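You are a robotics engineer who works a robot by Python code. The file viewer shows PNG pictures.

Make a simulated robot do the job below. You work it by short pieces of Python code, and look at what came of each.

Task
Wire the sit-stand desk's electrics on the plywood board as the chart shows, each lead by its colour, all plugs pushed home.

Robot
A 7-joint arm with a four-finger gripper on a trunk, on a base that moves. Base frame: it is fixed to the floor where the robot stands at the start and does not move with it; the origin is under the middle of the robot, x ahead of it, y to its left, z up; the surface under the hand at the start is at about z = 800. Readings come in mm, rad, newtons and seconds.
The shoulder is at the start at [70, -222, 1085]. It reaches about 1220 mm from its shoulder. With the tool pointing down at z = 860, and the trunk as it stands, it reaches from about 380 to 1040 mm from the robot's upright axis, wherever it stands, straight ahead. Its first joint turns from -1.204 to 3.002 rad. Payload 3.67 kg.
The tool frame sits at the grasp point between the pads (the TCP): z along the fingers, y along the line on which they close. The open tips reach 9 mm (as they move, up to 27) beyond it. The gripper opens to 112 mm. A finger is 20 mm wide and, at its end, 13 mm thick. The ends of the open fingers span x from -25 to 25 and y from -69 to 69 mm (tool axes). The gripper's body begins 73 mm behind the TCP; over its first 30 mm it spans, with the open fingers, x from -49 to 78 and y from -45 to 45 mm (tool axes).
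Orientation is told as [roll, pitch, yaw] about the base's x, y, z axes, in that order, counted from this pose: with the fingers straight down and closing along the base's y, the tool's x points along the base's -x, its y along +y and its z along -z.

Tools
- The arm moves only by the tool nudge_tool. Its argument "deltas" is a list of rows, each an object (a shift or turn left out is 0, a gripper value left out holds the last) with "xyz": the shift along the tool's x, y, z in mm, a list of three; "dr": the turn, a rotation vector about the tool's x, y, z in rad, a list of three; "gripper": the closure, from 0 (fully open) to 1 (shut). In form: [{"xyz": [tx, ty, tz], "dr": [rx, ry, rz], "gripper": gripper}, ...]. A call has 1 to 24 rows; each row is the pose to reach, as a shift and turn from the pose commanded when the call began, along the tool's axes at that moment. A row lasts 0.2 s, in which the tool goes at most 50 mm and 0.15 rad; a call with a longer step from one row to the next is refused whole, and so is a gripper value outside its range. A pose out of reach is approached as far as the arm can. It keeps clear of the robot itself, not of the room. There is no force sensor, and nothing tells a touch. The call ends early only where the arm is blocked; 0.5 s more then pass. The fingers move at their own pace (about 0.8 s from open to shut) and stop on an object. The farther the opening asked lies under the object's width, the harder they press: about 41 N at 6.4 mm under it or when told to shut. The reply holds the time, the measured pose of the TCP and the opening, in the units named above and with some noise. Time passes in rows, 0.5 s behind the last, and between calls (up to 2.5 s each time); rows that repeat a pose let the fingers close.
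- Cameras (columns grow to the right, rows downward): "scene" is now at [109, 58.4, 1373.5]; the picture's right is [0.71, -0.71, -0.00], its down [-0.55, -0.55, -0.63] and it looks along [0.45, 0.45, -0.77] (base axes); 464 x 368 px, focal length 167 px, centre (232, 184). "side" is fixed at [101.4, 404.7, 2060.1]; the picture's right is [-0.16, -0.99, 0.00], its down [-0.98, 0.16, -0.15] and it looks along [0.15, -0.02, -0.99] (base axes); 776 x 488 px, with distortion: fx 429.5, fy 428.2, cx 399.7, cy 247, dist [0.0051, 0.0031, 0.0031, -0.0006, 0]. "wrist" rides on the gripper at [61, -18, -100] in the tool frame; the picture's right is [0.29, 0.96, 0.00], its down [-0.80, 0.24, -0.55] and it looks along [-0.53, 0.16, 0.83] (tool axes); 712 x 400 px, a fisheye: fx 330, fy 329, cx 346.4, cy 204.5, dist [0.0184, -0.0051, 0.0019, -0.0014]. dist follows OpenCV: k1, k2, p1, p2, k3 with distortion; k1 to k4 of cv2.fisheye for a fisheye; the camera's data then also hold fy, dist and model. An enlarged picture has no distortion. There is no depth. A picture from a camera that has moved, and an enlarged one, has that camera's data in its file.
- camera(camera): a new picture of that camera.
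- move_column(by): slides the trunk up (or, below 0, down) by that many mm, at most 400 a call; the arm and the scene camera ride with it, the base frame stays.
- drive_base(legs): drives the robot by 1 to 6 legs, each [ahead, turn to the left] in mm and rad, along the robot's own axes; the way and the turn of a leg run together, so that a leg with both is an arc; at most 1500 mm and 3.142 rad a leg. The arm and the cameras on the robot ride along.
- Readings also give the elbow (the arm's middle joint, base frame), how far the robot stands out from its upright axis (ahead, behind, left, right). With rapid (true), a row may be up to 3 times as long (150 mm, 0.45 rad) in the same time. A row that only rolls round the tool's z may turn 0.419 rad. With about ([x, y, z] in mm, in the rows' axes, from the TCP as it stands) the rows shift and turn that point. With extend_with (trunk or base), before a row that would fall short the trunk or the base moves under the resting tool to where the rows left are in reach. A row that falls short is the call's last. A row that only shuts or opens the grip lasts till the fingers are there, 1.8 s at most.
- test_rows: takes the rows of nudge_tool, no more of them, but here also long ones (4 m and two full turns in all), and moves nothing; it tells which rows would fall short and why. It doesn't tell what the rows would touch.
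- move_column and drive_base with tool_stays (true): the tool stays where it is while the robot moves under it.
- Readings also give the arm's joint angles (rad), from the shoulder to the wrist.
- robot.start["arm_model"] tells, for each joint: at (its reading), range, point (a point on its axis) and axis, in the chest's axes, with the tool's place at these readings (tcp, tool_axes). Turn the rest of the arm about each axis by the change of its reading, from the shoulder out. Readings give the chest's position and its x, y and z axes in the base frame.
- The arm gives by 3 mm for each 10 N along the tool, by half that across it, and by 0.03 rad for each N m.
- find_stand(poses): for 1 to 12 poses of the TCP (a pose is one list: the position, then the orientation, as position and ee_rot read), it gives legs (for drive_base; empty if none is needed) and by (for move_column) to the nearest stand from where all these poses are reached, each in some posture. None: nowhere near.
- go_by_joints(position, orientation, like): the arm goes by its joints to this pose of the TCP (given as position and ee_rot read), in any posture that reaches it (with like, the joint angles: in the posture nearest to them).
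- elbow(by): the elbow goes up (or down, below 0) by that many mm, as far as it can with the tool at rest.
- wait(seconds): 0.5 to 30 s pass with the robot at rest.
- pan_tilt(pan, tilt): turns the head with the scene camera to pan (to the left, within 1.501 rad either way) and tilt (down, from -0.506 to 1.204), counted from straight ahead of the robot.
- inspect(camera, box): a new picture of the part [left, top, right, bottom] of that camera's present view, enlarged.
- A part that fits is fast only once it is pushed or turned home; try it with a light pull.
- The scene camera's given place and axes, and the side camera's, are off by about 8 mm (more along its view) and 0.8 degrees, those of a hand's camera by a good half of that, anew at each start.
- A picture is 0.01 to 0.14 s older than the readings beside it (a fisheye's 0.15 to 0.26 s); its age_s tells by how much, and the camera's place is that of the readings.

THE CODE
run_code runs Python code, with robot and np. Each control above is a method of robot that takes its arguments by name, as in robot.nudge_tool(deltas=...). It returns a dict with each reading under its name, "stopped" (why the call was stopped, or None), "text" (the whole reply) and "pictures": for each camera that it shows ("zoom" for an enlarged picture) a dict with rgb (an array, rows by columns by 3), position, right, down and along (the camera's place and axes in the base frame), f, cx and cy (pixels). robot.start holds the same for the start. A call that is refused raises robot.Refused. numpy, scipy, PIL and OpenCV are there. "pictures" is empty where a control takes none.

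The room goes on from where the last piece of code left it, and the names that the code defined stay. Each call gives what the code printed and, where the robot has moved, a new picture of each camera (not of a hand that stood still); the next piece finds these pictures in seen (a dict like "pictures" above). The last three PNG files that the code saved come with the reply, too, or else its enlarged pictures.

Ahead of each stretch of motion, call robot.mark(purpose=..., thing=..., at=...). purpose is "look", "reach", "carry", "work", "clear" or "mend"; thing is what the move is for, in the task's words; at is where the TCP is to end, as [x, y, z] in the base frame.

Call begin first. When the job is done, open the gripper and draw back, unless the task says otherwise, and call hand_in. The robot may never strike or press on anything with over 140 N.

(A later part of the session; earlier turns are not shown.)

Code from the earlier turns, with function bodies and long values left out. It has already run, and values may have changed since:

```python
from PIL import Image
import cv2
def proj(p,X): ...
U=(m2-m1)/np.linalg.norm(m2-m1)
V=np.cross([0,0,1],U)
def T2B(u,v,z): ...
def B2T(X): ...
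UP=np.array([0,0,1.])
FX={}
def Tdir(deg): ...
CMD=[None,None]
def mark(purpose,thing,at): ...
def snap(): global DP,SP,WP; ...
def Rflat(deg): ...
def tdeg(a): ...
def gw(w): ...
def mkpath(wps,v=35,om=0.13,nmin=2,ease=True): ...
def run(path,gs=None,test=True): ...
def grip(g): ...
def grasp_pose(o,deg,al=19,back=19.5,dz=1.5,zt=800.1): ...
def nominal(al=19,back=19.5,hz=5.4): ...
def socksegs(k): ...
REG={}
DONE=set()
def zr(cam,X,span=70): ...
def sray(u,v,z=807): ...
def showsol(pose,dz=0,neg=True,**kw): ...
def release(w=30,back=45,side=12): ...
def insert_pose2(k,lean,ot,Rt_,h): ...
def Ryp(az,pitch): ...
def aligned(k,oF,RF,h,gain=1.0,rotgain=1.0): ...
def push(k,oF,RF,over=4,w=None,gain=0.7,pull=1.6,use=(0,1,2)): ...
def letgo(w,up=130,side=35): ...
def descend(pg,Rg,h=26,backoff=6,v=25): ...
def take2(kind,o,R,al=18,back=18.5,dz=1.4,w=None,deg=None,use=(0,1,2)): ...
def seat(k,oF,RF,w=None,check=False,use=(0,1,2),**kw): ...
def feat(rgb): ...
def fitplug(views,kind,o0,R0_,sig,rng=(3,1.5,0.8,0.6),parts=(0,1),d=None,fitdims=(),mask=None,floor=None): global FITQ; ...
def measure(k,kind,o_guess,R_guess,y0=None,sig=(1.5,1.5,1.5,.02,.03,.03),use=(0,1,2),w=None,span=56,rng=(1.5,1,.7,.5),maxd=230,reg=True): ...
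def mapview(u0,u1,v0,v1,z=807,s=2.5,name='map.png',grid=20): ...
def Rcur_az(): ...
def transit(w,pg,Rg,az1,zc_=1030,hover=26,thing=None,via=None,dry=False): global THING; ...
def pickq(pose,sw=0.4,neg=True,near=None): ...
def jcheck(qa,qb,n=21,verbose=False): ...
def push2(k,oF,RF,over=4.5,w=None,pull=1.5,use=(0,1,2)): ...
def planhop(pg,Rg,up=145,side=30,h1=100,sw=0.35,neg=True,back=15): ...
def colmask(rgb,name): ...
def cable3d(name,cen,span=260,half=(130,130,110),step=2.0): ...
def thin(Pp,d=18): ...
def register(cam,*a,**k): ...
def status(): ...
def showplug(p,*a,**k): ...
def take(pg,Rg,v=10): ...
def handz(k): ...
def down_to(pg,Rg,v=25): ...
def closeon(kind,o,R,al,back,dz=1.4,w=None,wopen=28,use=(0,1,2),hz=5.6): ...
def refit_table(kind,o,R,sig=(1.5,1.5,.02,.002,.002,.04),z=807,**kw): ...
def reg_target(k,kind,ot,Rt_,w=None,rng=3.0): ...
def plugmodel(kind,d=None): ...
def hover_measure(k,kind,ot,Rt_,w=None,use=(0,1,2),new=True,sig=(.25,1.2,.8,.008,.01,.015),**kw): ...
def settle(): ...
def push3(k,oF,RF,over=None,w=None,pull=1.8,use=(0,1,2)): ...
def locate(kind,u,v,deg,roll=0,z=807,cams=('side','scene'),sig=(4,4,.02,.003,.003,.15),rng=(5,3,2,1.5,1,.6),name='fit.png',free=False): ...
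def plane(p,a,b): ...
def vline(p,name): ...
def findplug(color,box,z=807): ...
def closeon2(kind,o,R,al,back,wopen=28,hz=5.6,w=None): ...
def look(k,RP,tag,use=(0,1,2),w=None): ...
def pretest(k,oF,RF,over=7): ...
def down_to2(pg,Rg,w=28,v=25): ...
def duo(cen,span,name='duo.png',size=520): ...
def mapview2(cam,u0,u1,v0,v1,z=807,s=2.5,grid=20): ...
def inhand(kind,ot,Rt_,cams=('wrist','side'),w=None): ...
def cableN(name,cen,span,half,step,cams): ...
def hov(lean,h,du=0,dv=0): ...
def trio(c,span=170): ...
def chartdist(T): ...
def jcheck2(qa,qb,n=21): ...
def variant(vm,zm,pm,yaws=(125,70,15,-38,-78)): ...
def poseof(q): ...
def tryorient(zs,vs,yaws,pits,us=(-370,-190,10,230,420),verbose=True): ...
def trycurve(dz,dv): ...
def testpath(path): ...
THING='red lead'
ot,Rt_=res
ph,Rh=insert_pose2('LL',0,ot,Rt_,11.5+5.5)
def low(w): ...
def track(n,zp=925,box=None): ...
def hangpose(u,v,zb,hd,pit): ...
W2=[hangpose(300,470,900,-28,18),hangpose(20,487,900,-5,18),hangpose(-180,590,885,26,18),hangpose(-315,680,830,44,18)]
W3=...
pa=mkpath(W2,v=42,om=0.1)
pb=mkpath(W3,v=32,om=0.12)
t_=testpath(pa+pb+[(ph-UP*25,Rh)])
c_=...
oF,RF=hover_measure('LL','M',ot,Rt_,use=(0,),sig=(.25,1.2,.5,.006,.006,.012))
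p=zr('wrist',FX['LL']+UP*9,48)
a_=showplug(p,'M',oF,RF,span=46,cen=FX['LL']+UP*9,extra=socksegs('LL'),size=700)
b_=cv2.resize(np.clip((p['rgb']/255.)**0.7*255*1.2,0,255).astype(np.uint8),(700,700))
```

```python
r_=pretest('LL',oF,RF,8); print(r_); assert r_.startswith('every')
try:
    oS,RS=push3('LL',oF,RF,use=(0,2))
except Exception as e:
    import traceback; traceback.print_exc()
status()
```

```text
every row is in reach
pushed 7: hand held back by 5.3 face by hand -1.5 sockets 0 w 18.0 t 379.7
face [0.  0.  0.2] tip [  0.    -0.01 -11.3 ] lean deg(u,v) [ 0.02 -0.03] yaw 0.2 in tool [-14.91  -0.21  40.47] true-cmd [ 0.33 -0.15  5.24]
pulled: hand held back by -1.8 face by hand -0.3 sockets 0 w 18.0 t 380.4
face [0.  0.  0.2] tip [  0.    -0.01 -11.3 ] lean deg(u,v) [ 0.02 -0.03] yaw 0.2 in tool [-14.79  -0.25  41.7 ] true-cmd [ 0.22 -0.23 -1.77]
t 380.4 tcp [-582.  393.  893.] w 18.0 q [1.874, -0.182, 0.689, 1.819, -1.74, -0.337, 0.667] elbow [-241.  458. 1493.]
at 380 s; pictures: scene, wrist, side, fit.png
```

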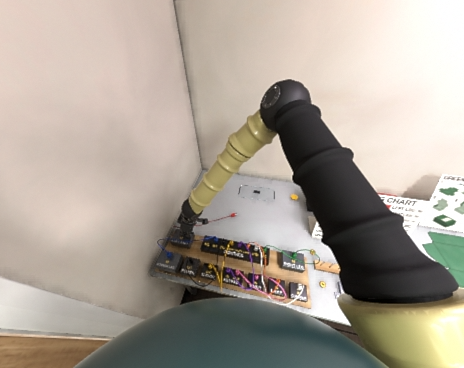

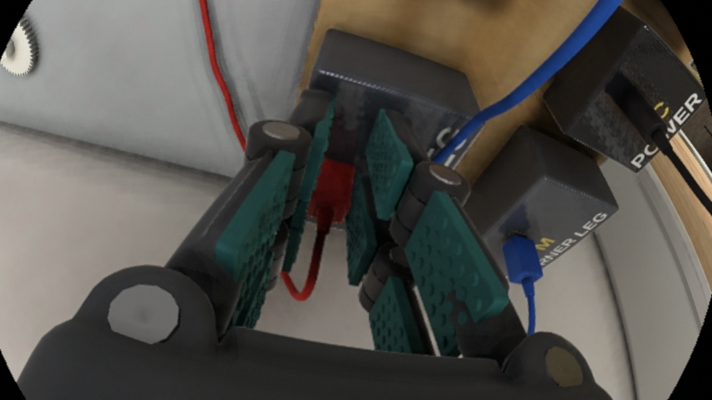

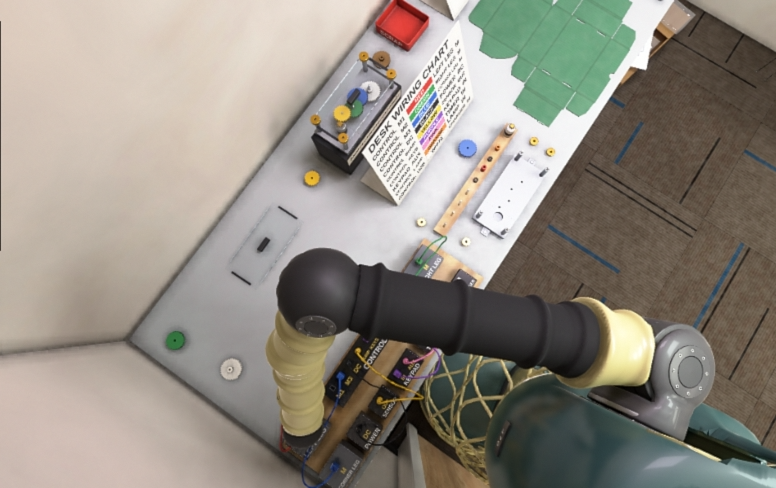

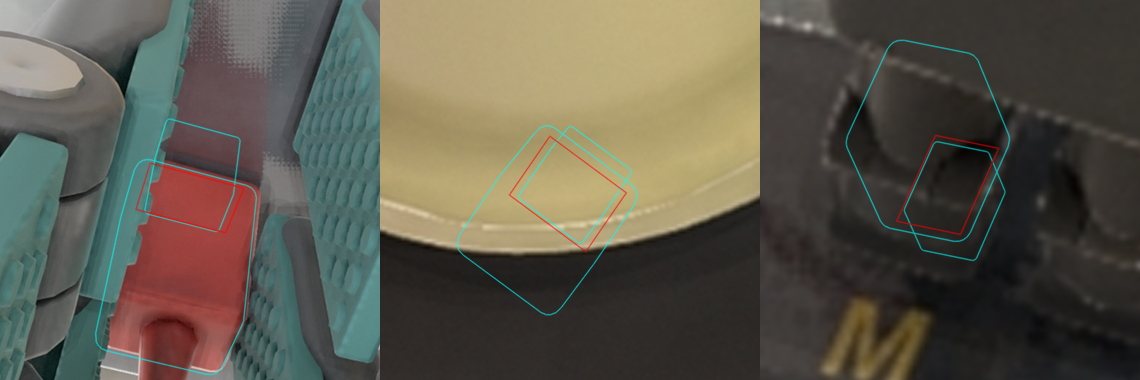

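```python
DONE.add('LL')
register('scene',T2B(-400,400,850),maxd=420)
Image.fromarray(mapview2('scene',-470,-230,470,710,807,3,20)).save('map.png')
```

```text
at 380 s; pictures: map.png
```

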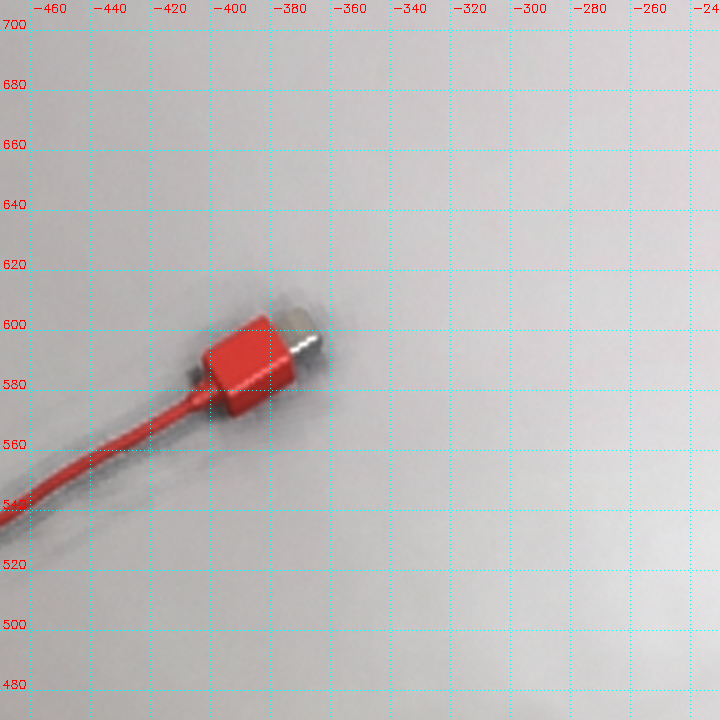

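```python
oR,RR_=locate('M',-377,594,30,cams=('scene',))
hd=tdeg(RR_[:,0])
for al,back in((18,18.5),(22,15)):
  pg,Rg=grasp_pose(oR,hd,al,back,dz=1.4); print(al,B2T(pg),B2T(pg-Rg[:,2]*221.5))
  for dz in(0,-300):
    print(' dz',dz); showsol((pg,Rg),dz,neg=None,sw=(-0.1,1.2),margin=0.02)
```

```text
plug [-376.9  595.3  807. ] heading 35.7 pitch 0.0 roll 0.0
18 [-406.11  574.3   833.47] [-577.19  451.37  901.91]
 dz 0
    0.7 [ 1.48 -0.31  0.54  1.29 -1.8  -1.77 -0.29] [-298.  441. 1294.]
    0.7 [ 1.48 -0.31  0.54  1.29  1.34  1.77  2.85] [-298.  441. 1294.]
    0.87 [ 1.43 -0.23  0.67  1.29 -1.95 -1.88 -0.33] [-263.  455. 1266.]
    0.87 [ 1.43 -0.23  0.67  1.29  1.19  1.88  2.81] [-263.  455. 1266.]
    1.05 [ 1.36 -0.15  0.8   1.29 -2.1  -1.97 -0.38] [-229.  461. 1234.]
    1.05 [ 1.36 -0.15  0.8   1.29  1.04  1.97  2.76] [-229.  461. 1234.]
 dz -300
    0.35 [ 2.13 -0.35  0.6   1.68 -1.44 -1.65 -0.39] [-310.  379. 1295.]
    0.35 [ 2.13 -0.35  0.6   1.68  1.7   1.65  2.75] [-310.  379. 1295.]
    0.52 [ 2.05 -0.25  0.7   1.68 -1.55 -1.79 -0.38] [-270.  416. 1270.]
    0.52 [ 2.05 -0.25  0.7   1.68  1.59  1.79  2.76] [-270.  416. 1270.]
    0.7 [ 1.96 -0.16  0.81  1.68 -1.67 -1.92 -0.39] [-231.  449. 1237.]
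    0.7 [ 1.96 -0.16  0.81  1.68  1.47  1.92  2.76] [-231.  449. 1237.]
22 [-401.43  577.67  834.61] [-568.21  457.83  917.58]
 dz 0
    0.52 [ 1.57 -0.38  0.43  1.32 -1.65 -1.6  -0.27] [-326.  429. 1332.]
    0.52 [ 1.57 -0.38  0.43  1.32  1.49  1.6   2.87] [-326.  429. 1332.]
    0.7 [ 1.51 -0.29  0.56  1.32 -1.79 -1.71 -0.29] [-288.  449. 1309.]
    0.7 [ 1.51 -0.29  0.56  1.32  1.35  1.71  2.85] [-288.  449. 1309.]
    0.87 [ 1.45 -0.2   0.68  1.32 -1.93 -1.82 -0.32] [-252.  463. 1280.]
    0.87 [ 1.45 -0.2   0.68  1.32  1.21  1.82  2.82] [-252.  463. 1280.]
    1.05 [ 1.38 -0.13  0.81  1.32 -2.08 -1.92 -0.37] [-217.  469. 1247.]
    1.05 [ 1.38 -0.13  0.81  1.32  1.06  1.92  2.77] [-217.  469. 1247.]
 dz -300
    0.35 [ 2.15 -0.33  0.61  1.69 -1.43 -1.59 -0.4 ] [-298.  379. 1308.]
    0.35 [ 2.15 -0.33  0.61  1.69  1.72  1.59  2.74] [-298.  379. 1308.]
    0.52 [ 2.07 -0.23  0.71  1.69 -1.54 -1.73 -0.39] [-257.  417. 1283.]
    0.52 [ 2.07 -0.23  0.71  1.69  1.61  1.73  2.75] [-257.  417. 1283.]
    0.7 [ 1.98 -0.14  0.81  1.69 -1.65 -1.86 -0.39] [-219.  449. 1249.]
    0.7 [ 1.98 -0.14  0.81  1.69  1.5   1.86  2.75] [-219.  449. 1249.]
at 380 s; pictures: fit.png
```

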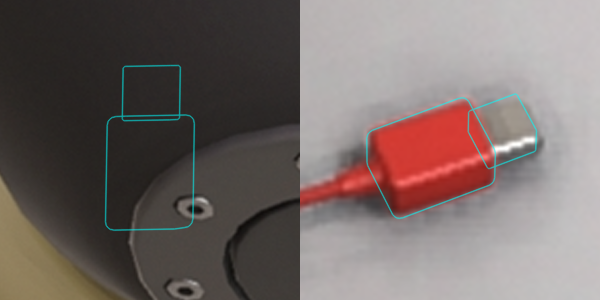

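```python
al,back=21,17
pg,Rg=grasp_pose(oR,hd,al,back,dz=1.4); a=Tdir(hd)
ot2,Rt2=nominal(al,back,5.6); ph,Rh=insert_pose2('M1',180,ot2,Rt2,17)
p0=CMD[0]-UP*1.5; R0c=CMD[1].copy(); h=Tdir(0)
A=[(p0+UP*32+h*14,R0c),(p0+UP*125+h*35,R0c)]
B=[(T2B(-470,500,1030),Ryp(22,62)),(pg+UP*110-a*8+V*10,Ryp(hd,28)),(pg+UP*24-a*3,Rg),(pg,Rg)]
C=[(pg+UP*50-a*8,Ryp(hd,25)),(T2B(-425,560,1000),Ryp(62,55)),(T2B(-460,505,1040),Ryp(115,88)),(T2B(-495,440,1005),Ryp(162,105)),(ph+UP*55+V*12,Rh),(ph,Rh)]
full=mkpath(A+B,v=34,om=0.13); c_=list(CMD); CMD[0],CMD[1]=full[-1]; fc=mkpath(C,v=34,om=0.13); CMD[0],CMD[1]=c_
print(len(full),len(fc),testpath(full+fc+[(ph-UP*26,Rh)]))
```

```text
21 29 every row is in reach
at 380 s; pictures: scene, wrist, side
```

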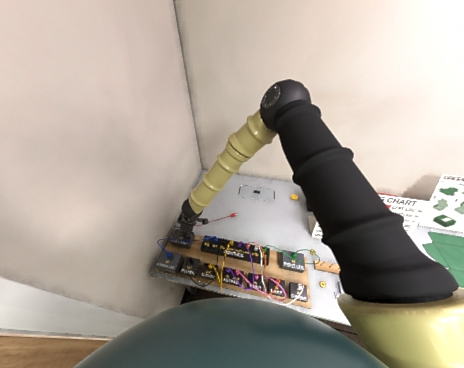

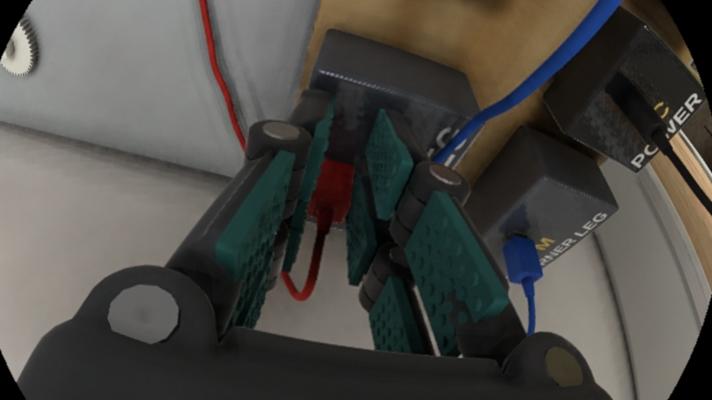

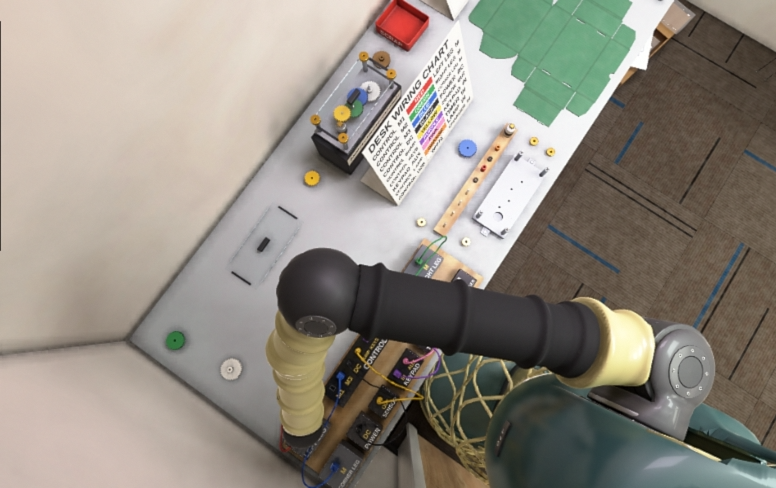

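```python
letgo(27,up=125,side=35); settle(); snap(); status()
for c_ in('side','scene'): register(c_,FX['LL'],maxd=300)
oR,RR_=locate('M',*B2T(oR)[:2],hd,cams=('scene',))
trio(FX['LL']+UP*20,200)
```

```text
t 382.7 tcp [-549.  393. 1018.] w 26.6 q [2.073, -0.052, 0.782, 1.983, -1.496, -0.387, 0.468] elbow [-173.  443. 1599.]
plug [-377.07  595.94  807.  ] heading 38.2 pitch 0.0 roll 0.0
at 383 s; pictures: scene, wrist, side, fit.png, ov.png
```

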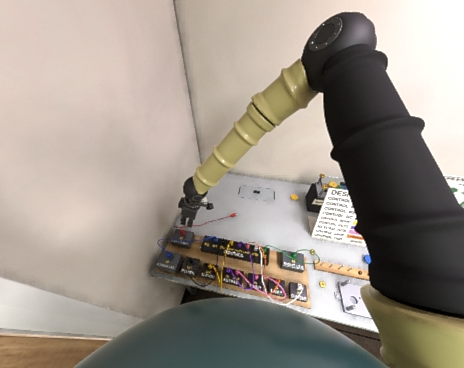

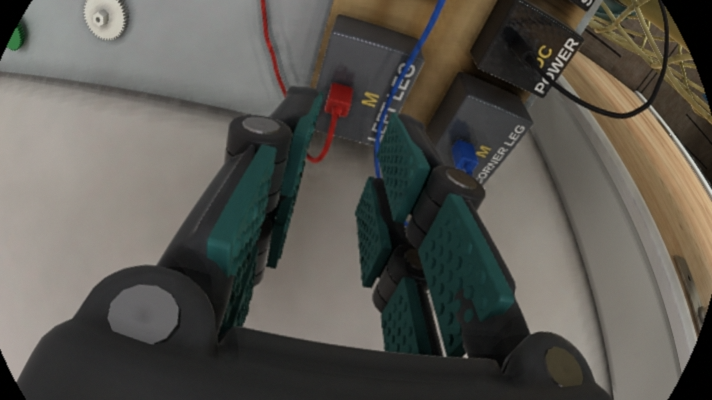

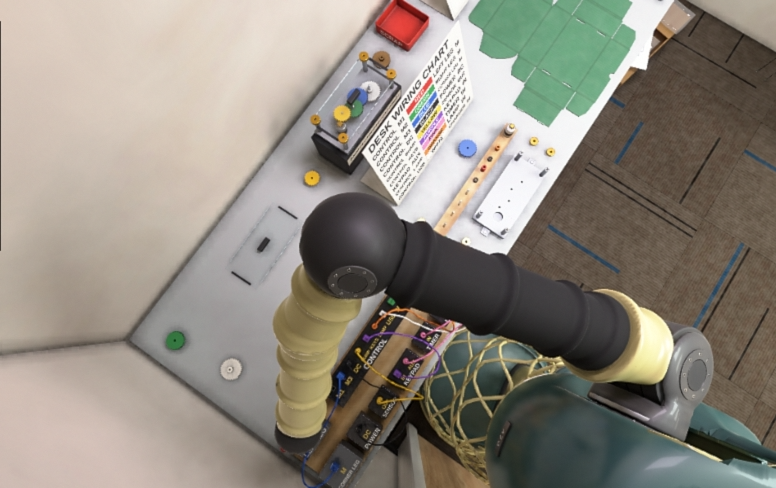

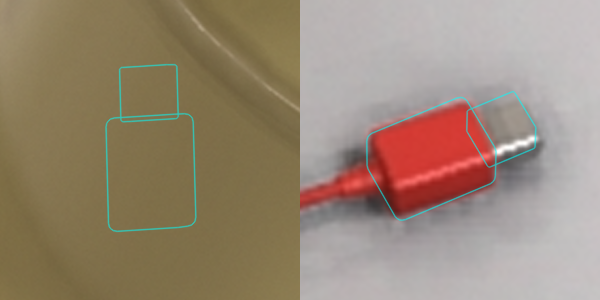

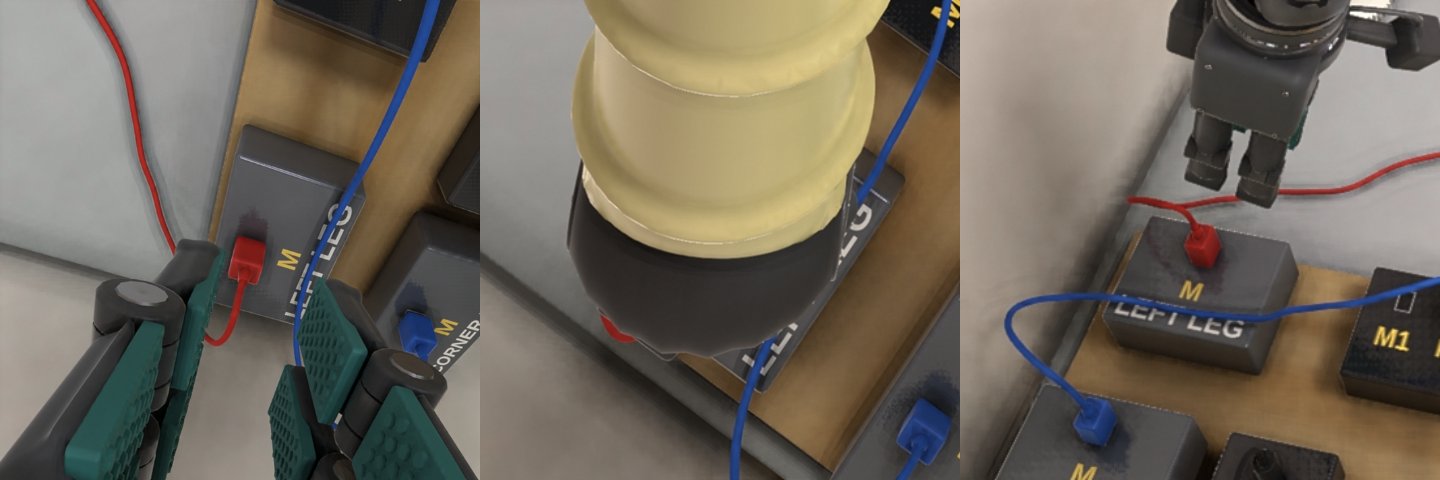

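```python
hd=33.5; oR=T2B(-377,595,807); RR_=Rflat(hd)
pg,Rg=grasp_pose(oR,hd,al,back,dz=1.4); a=Tdir(hd)
B=[(T2B(-475,495,1020),Ryp(20,62)),(pg+UP*110-a*8+V*10,Ryp(hd,28)),(pg+UP*26-a*3,Rg)]
path=mkpath(B,v=32,om=0.13); t_=testpath(path+[(pg,Rg)]); print(len(path),t_); assert t_.startswith('every')
mark('reach',THING,pg); run(path,[gw(32)]); settle(); snap(); status()
REG['wrist']=np.zeros(6)
o2,R2=refit_table('M',oR,RR_,w=32,use=(0,)); o2,R2=refit_table('M',o2,R2,w=32,use=(0,))
```

```text
17 every row is in reach
t 386.9 tcp [-407.  577.  860.] w 31.8 q [1.546, -0.311, 0.55, 1.323, -1.723, -1.731, -0.284] elbow [-299.  444. 1333.]
plug [-376.36  594.51  807.  ] heading 32.0 pitch -0.0 moved [ 0.26 -0.76 -0.  ] true-cmd [-0.19  0.55 -0.19] reg 0
plug [-376.35  594.48  807.  ] heading 32.0 pitch -0.0 moved [-0.01 -0.03 -0.  ] true-cmd [-0.19  0.55 -0.19] reg 0
at 387 s; pictures: scene, wrist, side, fit.png
```

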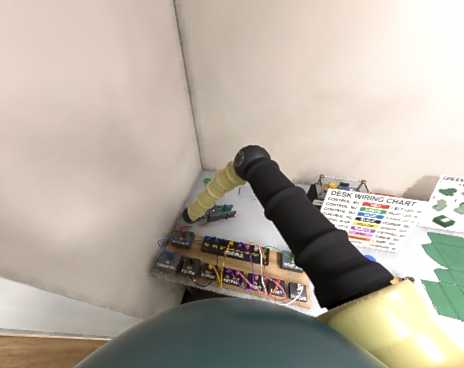

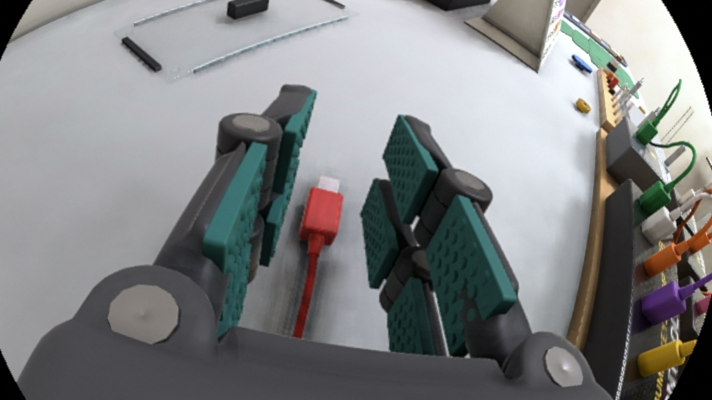

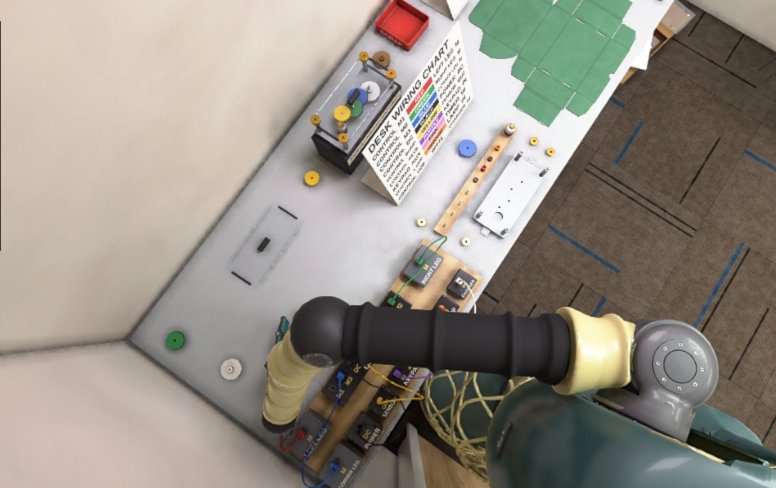

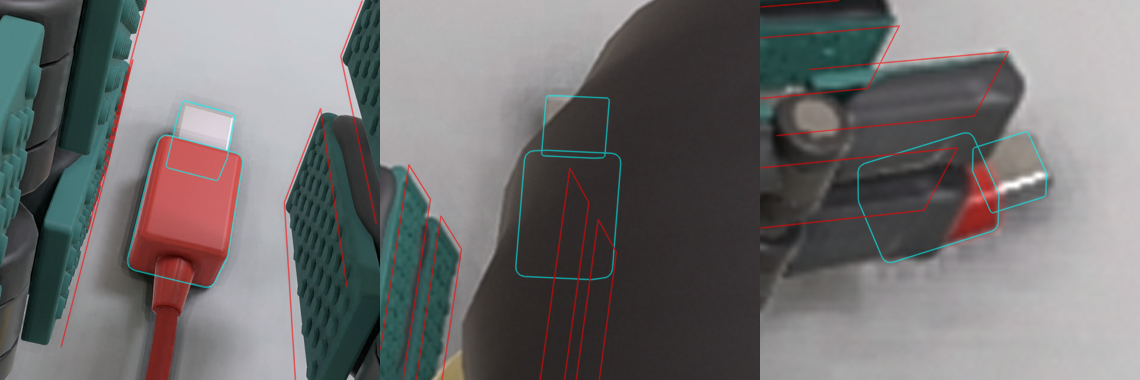

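```python
hd=tdeg(R2[:,0]); pg,Rg=grasp_pose(o2,hd,al,back,dz=1.5); pg=pg-V*0.4
mark('reach',THING,pg); run([(pg+UP*13,Rg),(pg+UP*3,Rg),(pg,Rg)]); status()
res=closeon2('M',o2,R2,al,back,32,5.6,17.8); print(res)
```

```text
t 388.6 tcp [-404.  578.  835.] w 31.8 q [1.501, -0.314, 0.536, 1.267, -1.721, -1.731, -0.286] elbow [-299.  442. 1305.]
plug [-375.97  593.44  807.  ] heading 31.8 pitch -0.0 moved [-0.23 -1.08 -0.  ] true-cmd [ 0.32 -0.29 -0.11] reg 0
offset in grip (along, across, up) [-0.22 -0.36 -0.2 ] yaw 0.2
t 389.6 tcp [-404.  578.  834.] w 18.3 q [1.499, -0.314, 0.534, 1.265, -1.719, -1.73, -0.288] elbow [-299.  442. 1304.]
(array([-13.72,   0.  ,  40.26]), array([[ 0.36,  0.  ,  0.93],
       [ 0.  , -1.  ,  0.  ],
       [ 0.93,  0.  , -0.36]]))
at 390 s; pictures: scene, wrist, side, fit.png
```

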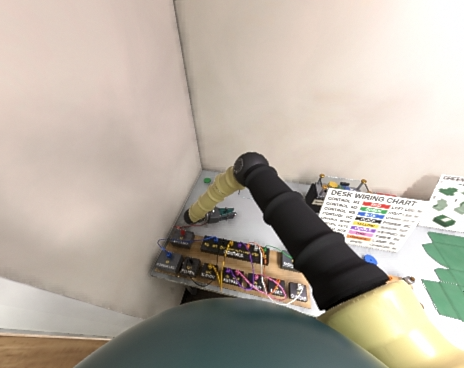

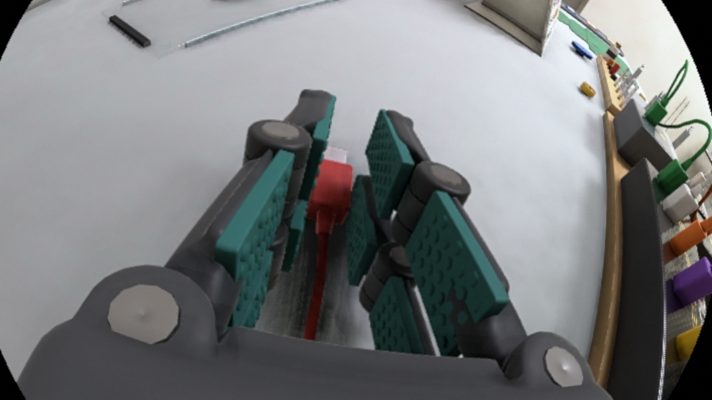

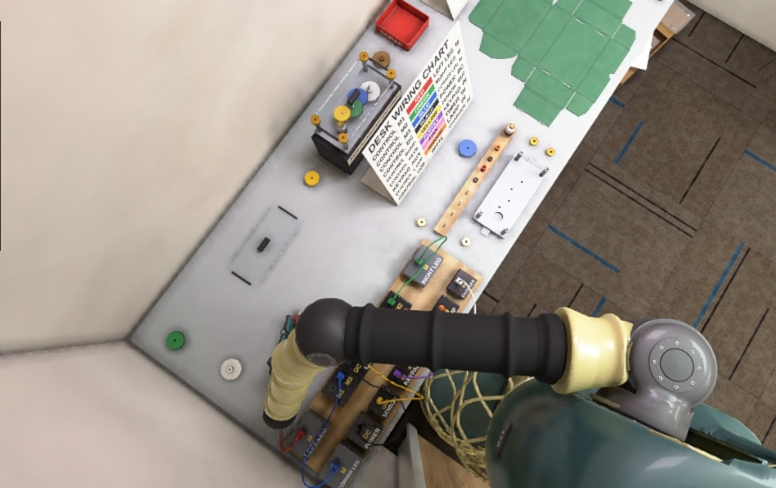

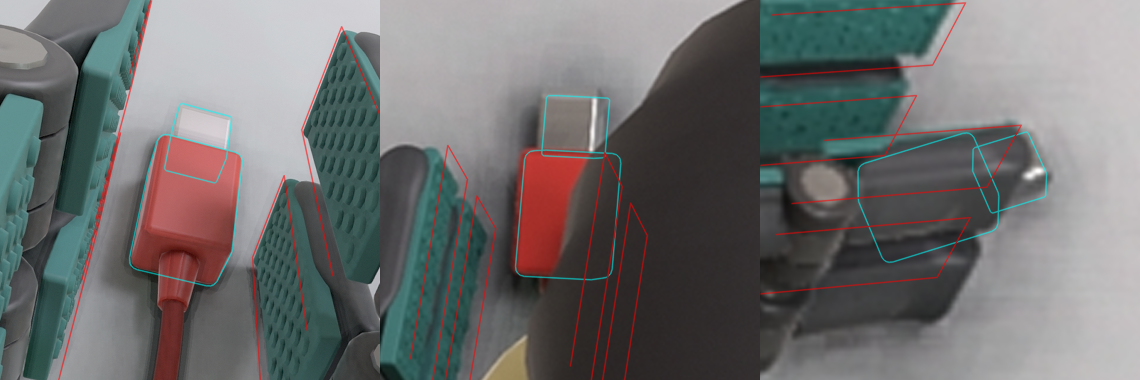

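```python
ot,Rt_=res; a=Tdir(hd)
ph,Rh=insert_pose2('M1',180,ot,Rt_,17)
p0=CMD[0]
C=[(p0+UP*50-a*8,Ryp(hd,25)),(T2B(-420,555,1000),Ryp(62,55)),(T2B(-455,495,1045),Ryp(115,88)),(T2B(-492,425,1015),Ryp(162,106)),(ph+UP*55+V*4,Rh)]
path=mkpath(C,v=34,om=0.14); t_=testpath(path+[(ph,Rh),(ph-UP*26,Rh)]); print(len(path),t_); assert t_.startswith('every')
mark('carry',THING,ph); run(path); settle(); snap(); status()
trio(FX['M1']+UP*35-U*20,260)
```

```text
26 every row is in reach
t 396.1 tcp [-502.  397.  953.] w 18.3 q [1.73, -0.066, 0.991, 1.731, -1.372, -1.318, -2.866] elbow [-192.  492. 1432.]
at 396 s; pictures: scene, wrist, side, ov.png
```

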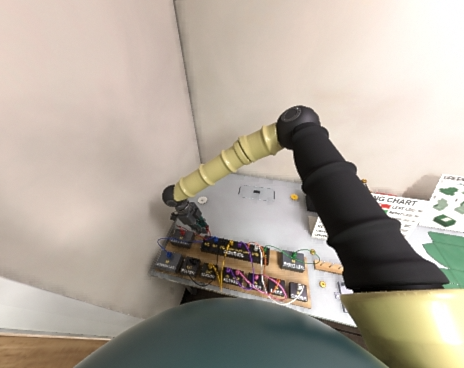

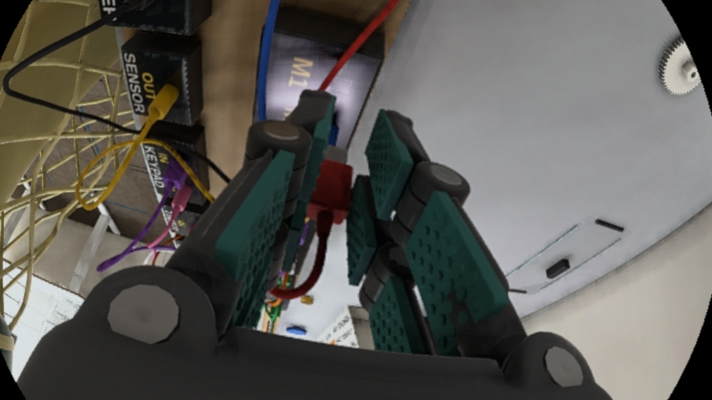

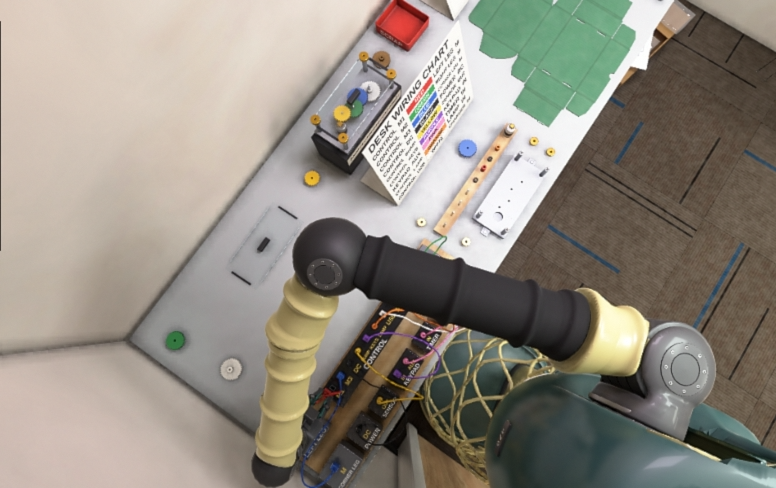

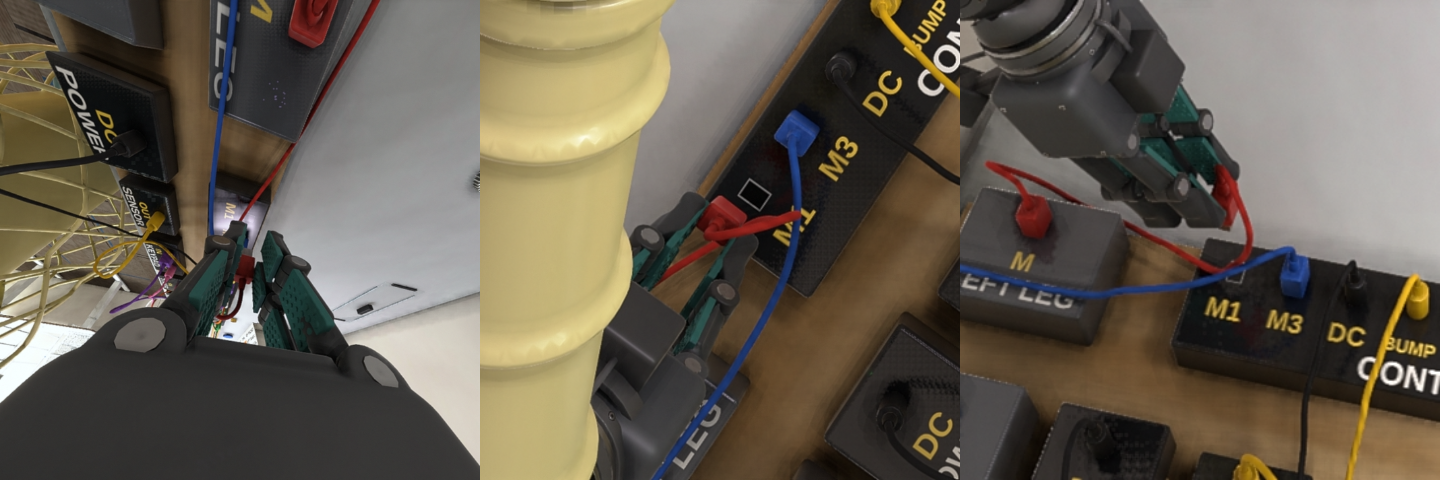

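```python
for c_ in('wrist','side','scene'): register(c_,FX['M1'],maxd=300)
s0=B2T(FX['M1']); c=FX['M1']+UP*50-U*40
print(s0)
G1=cableN('red',c,330,(130,90,95),1.5,('wrist','scene')); print('wrist+scene\n',thin(G1,14)-s0.round())
G2=cableN('red',c+U*40,260,(80,80,95),1.5,('side','scene')); print('side+scene\n',thin(G2,14)-s0.round())
```

```text
[-473.94  392.5   848.17]
Traceback (most recent call last):
  File "code135", line 5, in cableN
    vs=[zr(c,cen,span) for c in cams]; T=B2T(cen)
        ~~^^^^^^^^^^^^
  File "code30", line 22, in zr
    return corr(zoom_at(cam,X,half=max(W/12,ref['f']*span/2/dist*(W/H if cam!='wrist' else 1.2)),ref=pc),cam,c)
                ~~~~~~~^^^^^^^^^^^^^^^^^^^^^^^^^^^^^^^^^^^^^^^^^^^^^^^^^^^^^^^^^^^^^^^^^^^^^^^^^^^^^^^^^
  File "code9", line 6, in zoom_at
    return zoom(cam,[float(l),float(t),float(l+2*hw),float(t+2*hh)])
  File "code2", line 5, in zoom
    r=robot.inspect(camera=cam,box=box)
Refused: -185.3053049082224 is not a number from 0 to 712
at 396 s; pictures: 3829_zoom.png, 3830_zoom.png, 3831_zoom.png
```

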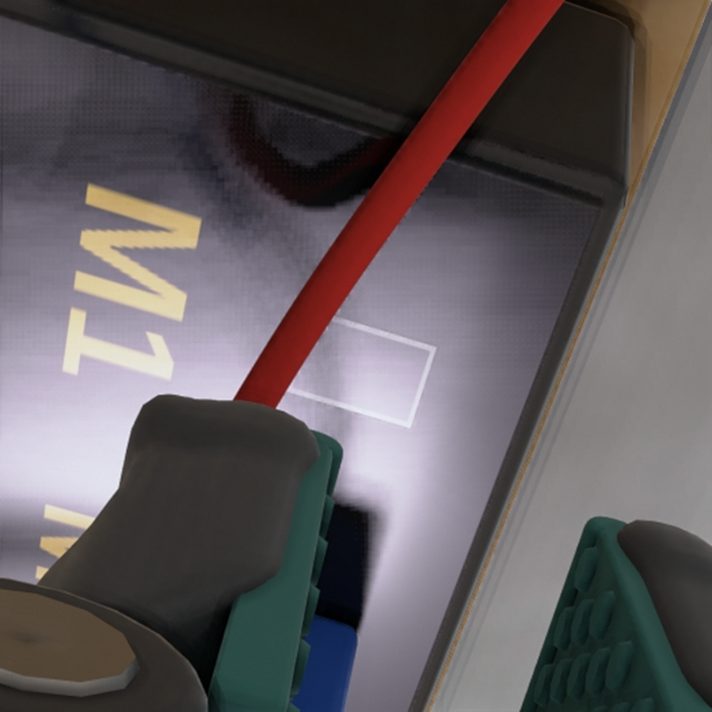

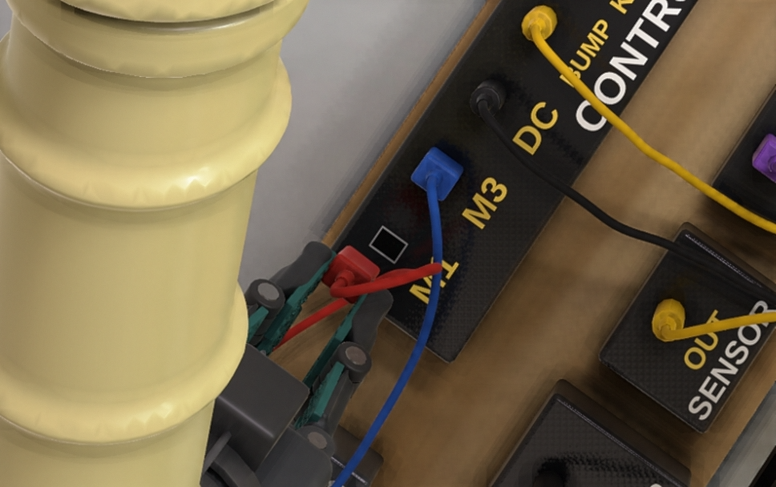

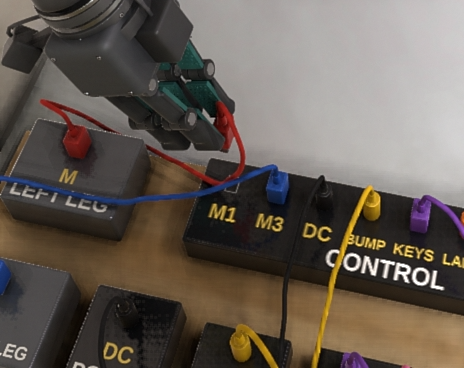

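```python
def cableV(name,vs,T,half,step):
    g=np.stack(np.meshgrid(*[np.arange(T[i]-half[i],T[i]+half[i],step) for i in range(3)],indexing='ij'),-1).reshape(-1,3); g=g[g[:,2]>800]
    X=g[:,:1]*U+g[:,1:2]*V+g[:,2:]*UP; ok=np.ones(len(X),bool)
    for p in vs:
        m=colmask(p['rgb'],name); q=np.round(proj(p,X[ok])).astype(int); ins=(q[:,0]>=0)&(q[:,0]<m.shape[1])&(q[:,1]>=0)&(q[:,1]<m.shape[0])
        r=np.zeros(len(q),bool); r[ins]=m[q[ins,1],q[ins,0]]; ok[np.nonzero(ok)[0][~r]]=False
    return g[ok]
vw=zr('wrist',FX['M1']+UP*20-U*45,150); vsd=zr('side',FX['M1']+UP*50,200); vsc=zr('scene',FX['M1']+UP*40-U*70,300)
print('wrist+scene\n',thin(cableV('red',[vw,vsc],B2T(c),(130,90,95),1.5),14)-s0.round())
print('side+scene\n',thin(cableV('red',[vsd,vsc],B2T(c)+[40,0,0],(80,80,95),1.5),14)-s0.round())
```

```text
wrist+scene
 [[-74.  21. -17.]
 [-68.  15.  -6.]
 [-70.  22. -27.]
 [-61.  16. -14.]
 [-58.  11.   2.]
 [-50.  11.  -7.]
 [-49.  15. -23.]
 [-47.   4.  10.]
 [-40.   5.  -2.]
 [-39.  -1.  20.]
 [-38.  10. -18.]
 [-36.  13. -31.]
 [-31.  -1.   8.]
 [-28.   4.  -9.]
 [-28.   9. -25.]
 [-24.  -6.  19.]
 [-21.  -2.   3.]
 [-19.   2. -13.]
 [-14.  -7.  14.]
 [-12. -10.  24.]
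 [  2.   7.  71.]
 [  3.   6.  95.]
 [ 10.   7.  62.]
 [ 11.  -1.  90.]]
side+scene
 [[-56.  13.  -7.]
 [-45.   8.  -4.]
 [-31.   3.  -3.]
 [-28.   9. -21.]
 [-26.  14. -36.]
 [-20.   4. -12.]
 [-17.  -3.   4.]
 [-19.  10. -26.]
 [-12.  -8.  15.]
 [-12.   2.  -7.]
 [ -5. -12.  26.]
 [ -4.  11.  44.]
 [  2.   7.  75.]
 [ -1.   8.  57.]
 [  3. -15.  39.]
 [  5.   5.  98.]
 [  4.  -3.  74.]
 [  7.   0. 118.]
 [  9.  -5. 132.]
 [  7.  -1.  87.]
 [ 11.  -7. 105.]
 [  9. -19.  52.]
 [  9. -12.  91.]
 [ 15. -11. 121.]
 [ 15. -10. 137.]
 [ 16. -22.  65.]
 [ 23. -18. 111.]
 [ 21. -16. 127.]
 [ 21. -24.  79.]
 [ 24. -24.  93.]
 [ 26. -23. 114.]
 [ 27. -25. 103.]]
at 396 s; pictures: 3832_zoom.png, 3833_zoom.png, 3834_zoom.png
```

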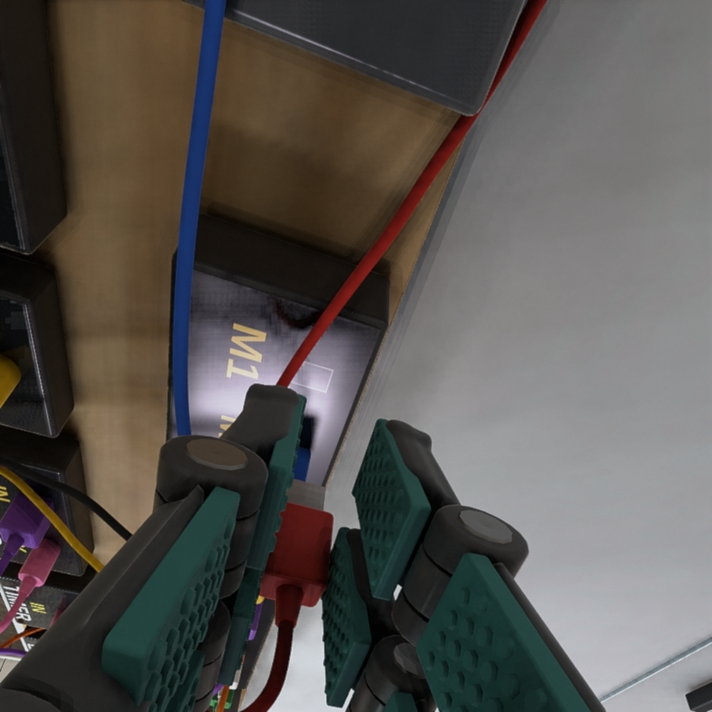

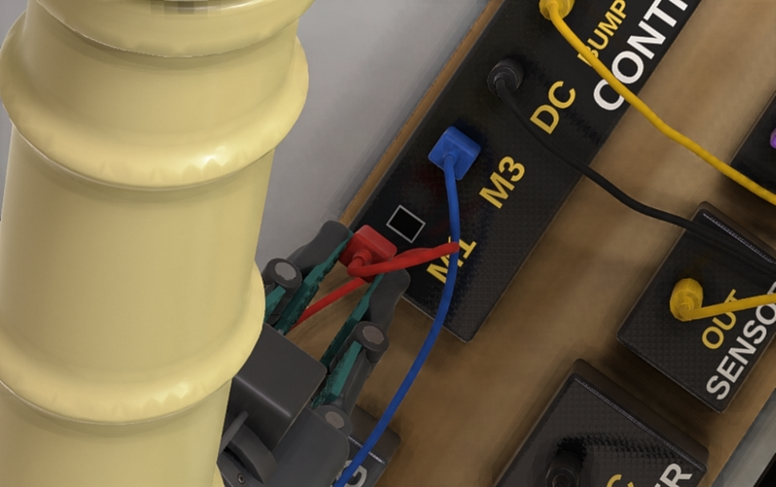

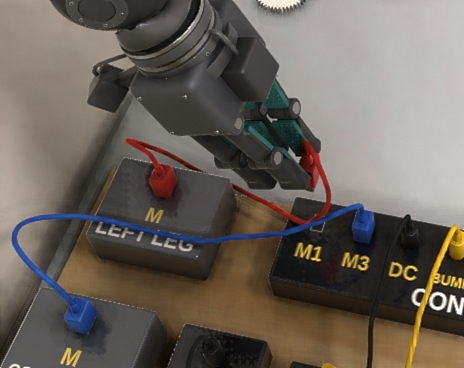

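```python
wps=[(ph+UP*56+V*45,Rh),(ph+UP*30+V*68+U*4,Rh),(ph+UP*7+V*52+U*4,Rh),(ph+UP*4+V*18,Rh),(ph,Rh)]
path=mkpath(wps,v=20,om=0.1); t_=testpath(path+[(ph-UP*26,Rh)]); print(len(path),t_); assert t_.startswith('every')
mark('carry',THING,ph); run(path); settle(); snap()
oF,RF=hover_measure('M1','M',ot,Rt_)
trio(FX['M1']+UP*20,150)
```

```text
11 every row is in reach
t 399.1 tcp [-502.  394.  897.] w 18.3 q [1.635, -0.093, 0.942, 1.674, -1.442, -1.281, -2.855] elbow [-206.  488. 1388.]
target outline: points 22 offset [ 0.86 -0.8 ] sockets 0
nominal [-1.33  1.37 16.69]
face [-0.55  1.04 16.07] tip [-0.53  1.04  4.57] lean deg(u,v) [0.14 0.02] yaw 179.8 in tool [-14.22  -0.33  41.12] true-cmd [-1.28  1.48 -0.27]
at 399 s; pictures: scene, wrist, side, fit.png, ov.png
```

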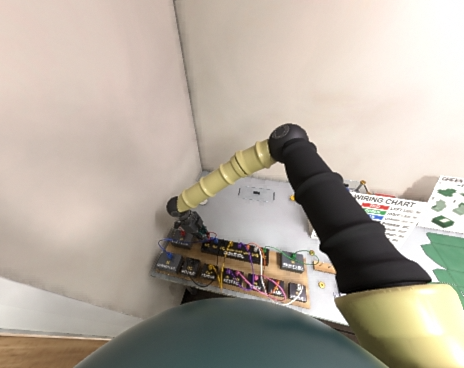

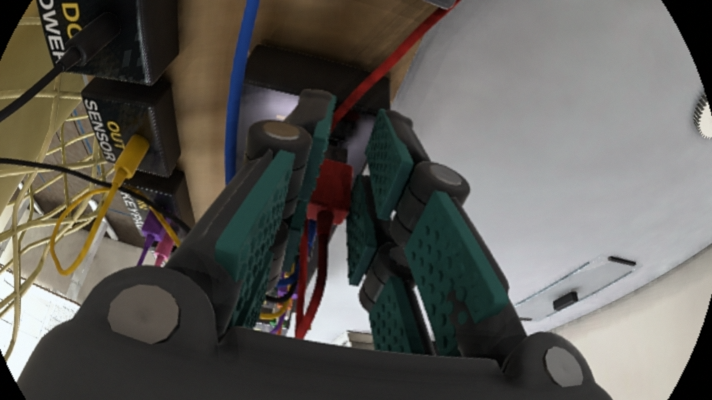

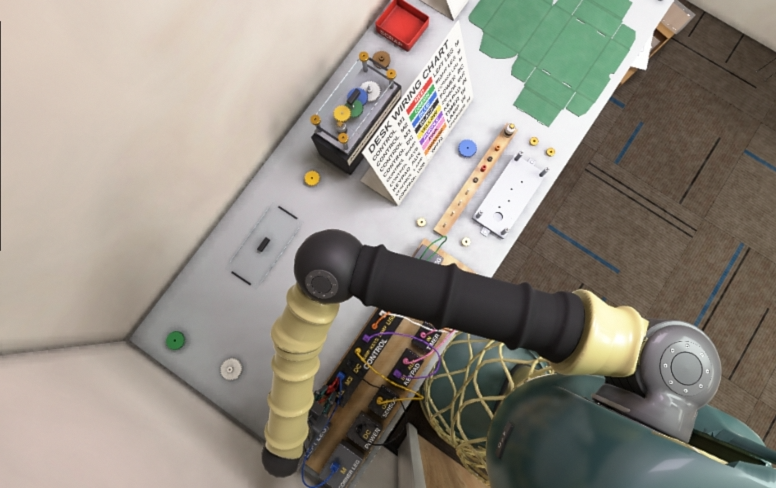

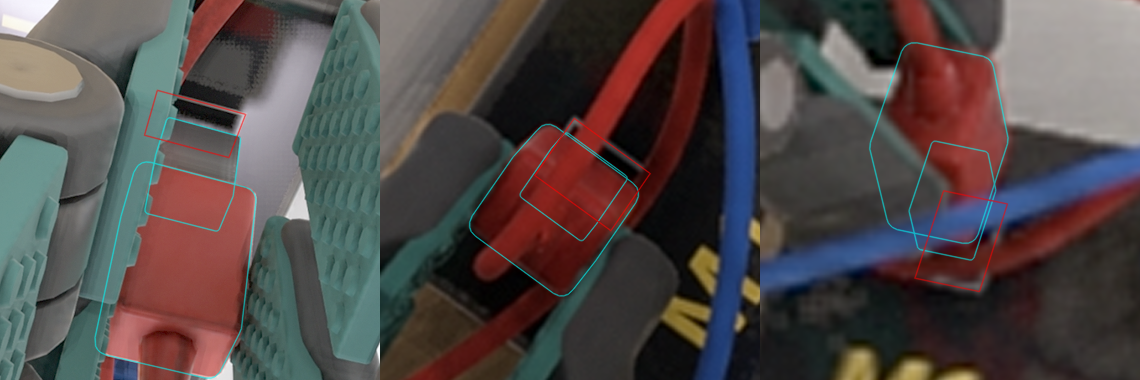

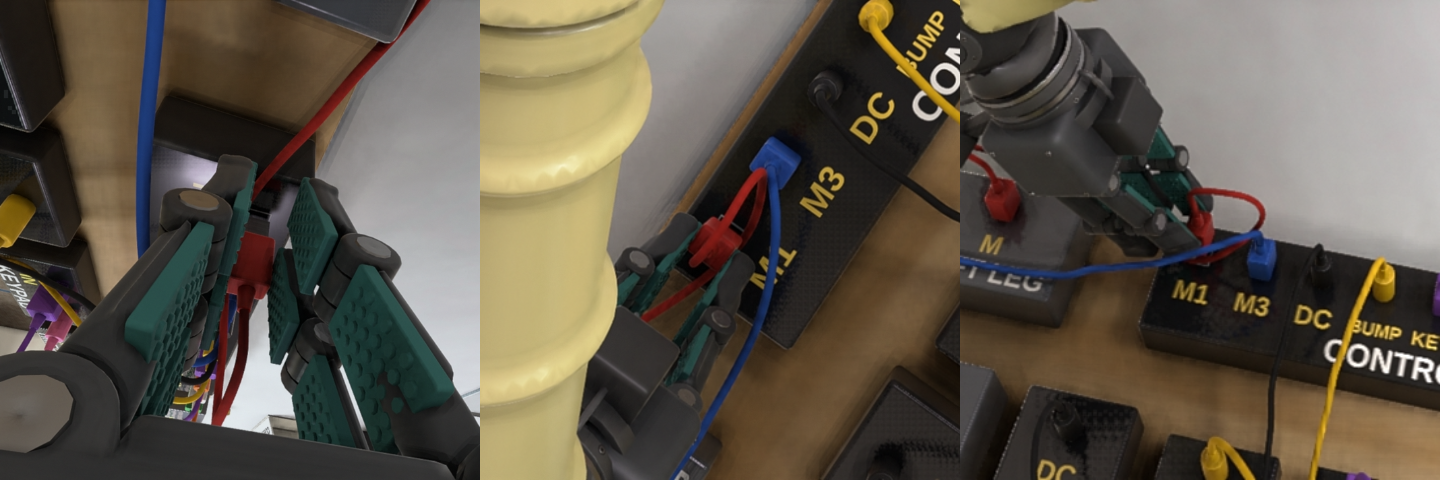

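```python
wps=[(ph+V*30+UP*1,Rh),(ph+V*56+UP*4,Rh),(ph+V*50+UP*24,Rh),(ph+V*22+UP*27,Rh),(ph-V*5+UP*25,Rh)]
path=mkpath(wps,v=18,om=0.1); t_=testpath(path); print(len(path),t_); assert t_.startswith('every')
mark('mend',THING,ph); run(path); settle(); snap(); status()
trio(FX['M1']+UP*20,150)
```

```text
10 every row is in reach
t 401.9 tcp [-501.  388.  922.] w 17.8 q [1.67, -0.089, 0.958, 1.707, -1.417, -1.292, -2.843] elbow [-203.  488. 1410.]
at 402 s; pictures: scene, wrist, side, ov.png
```

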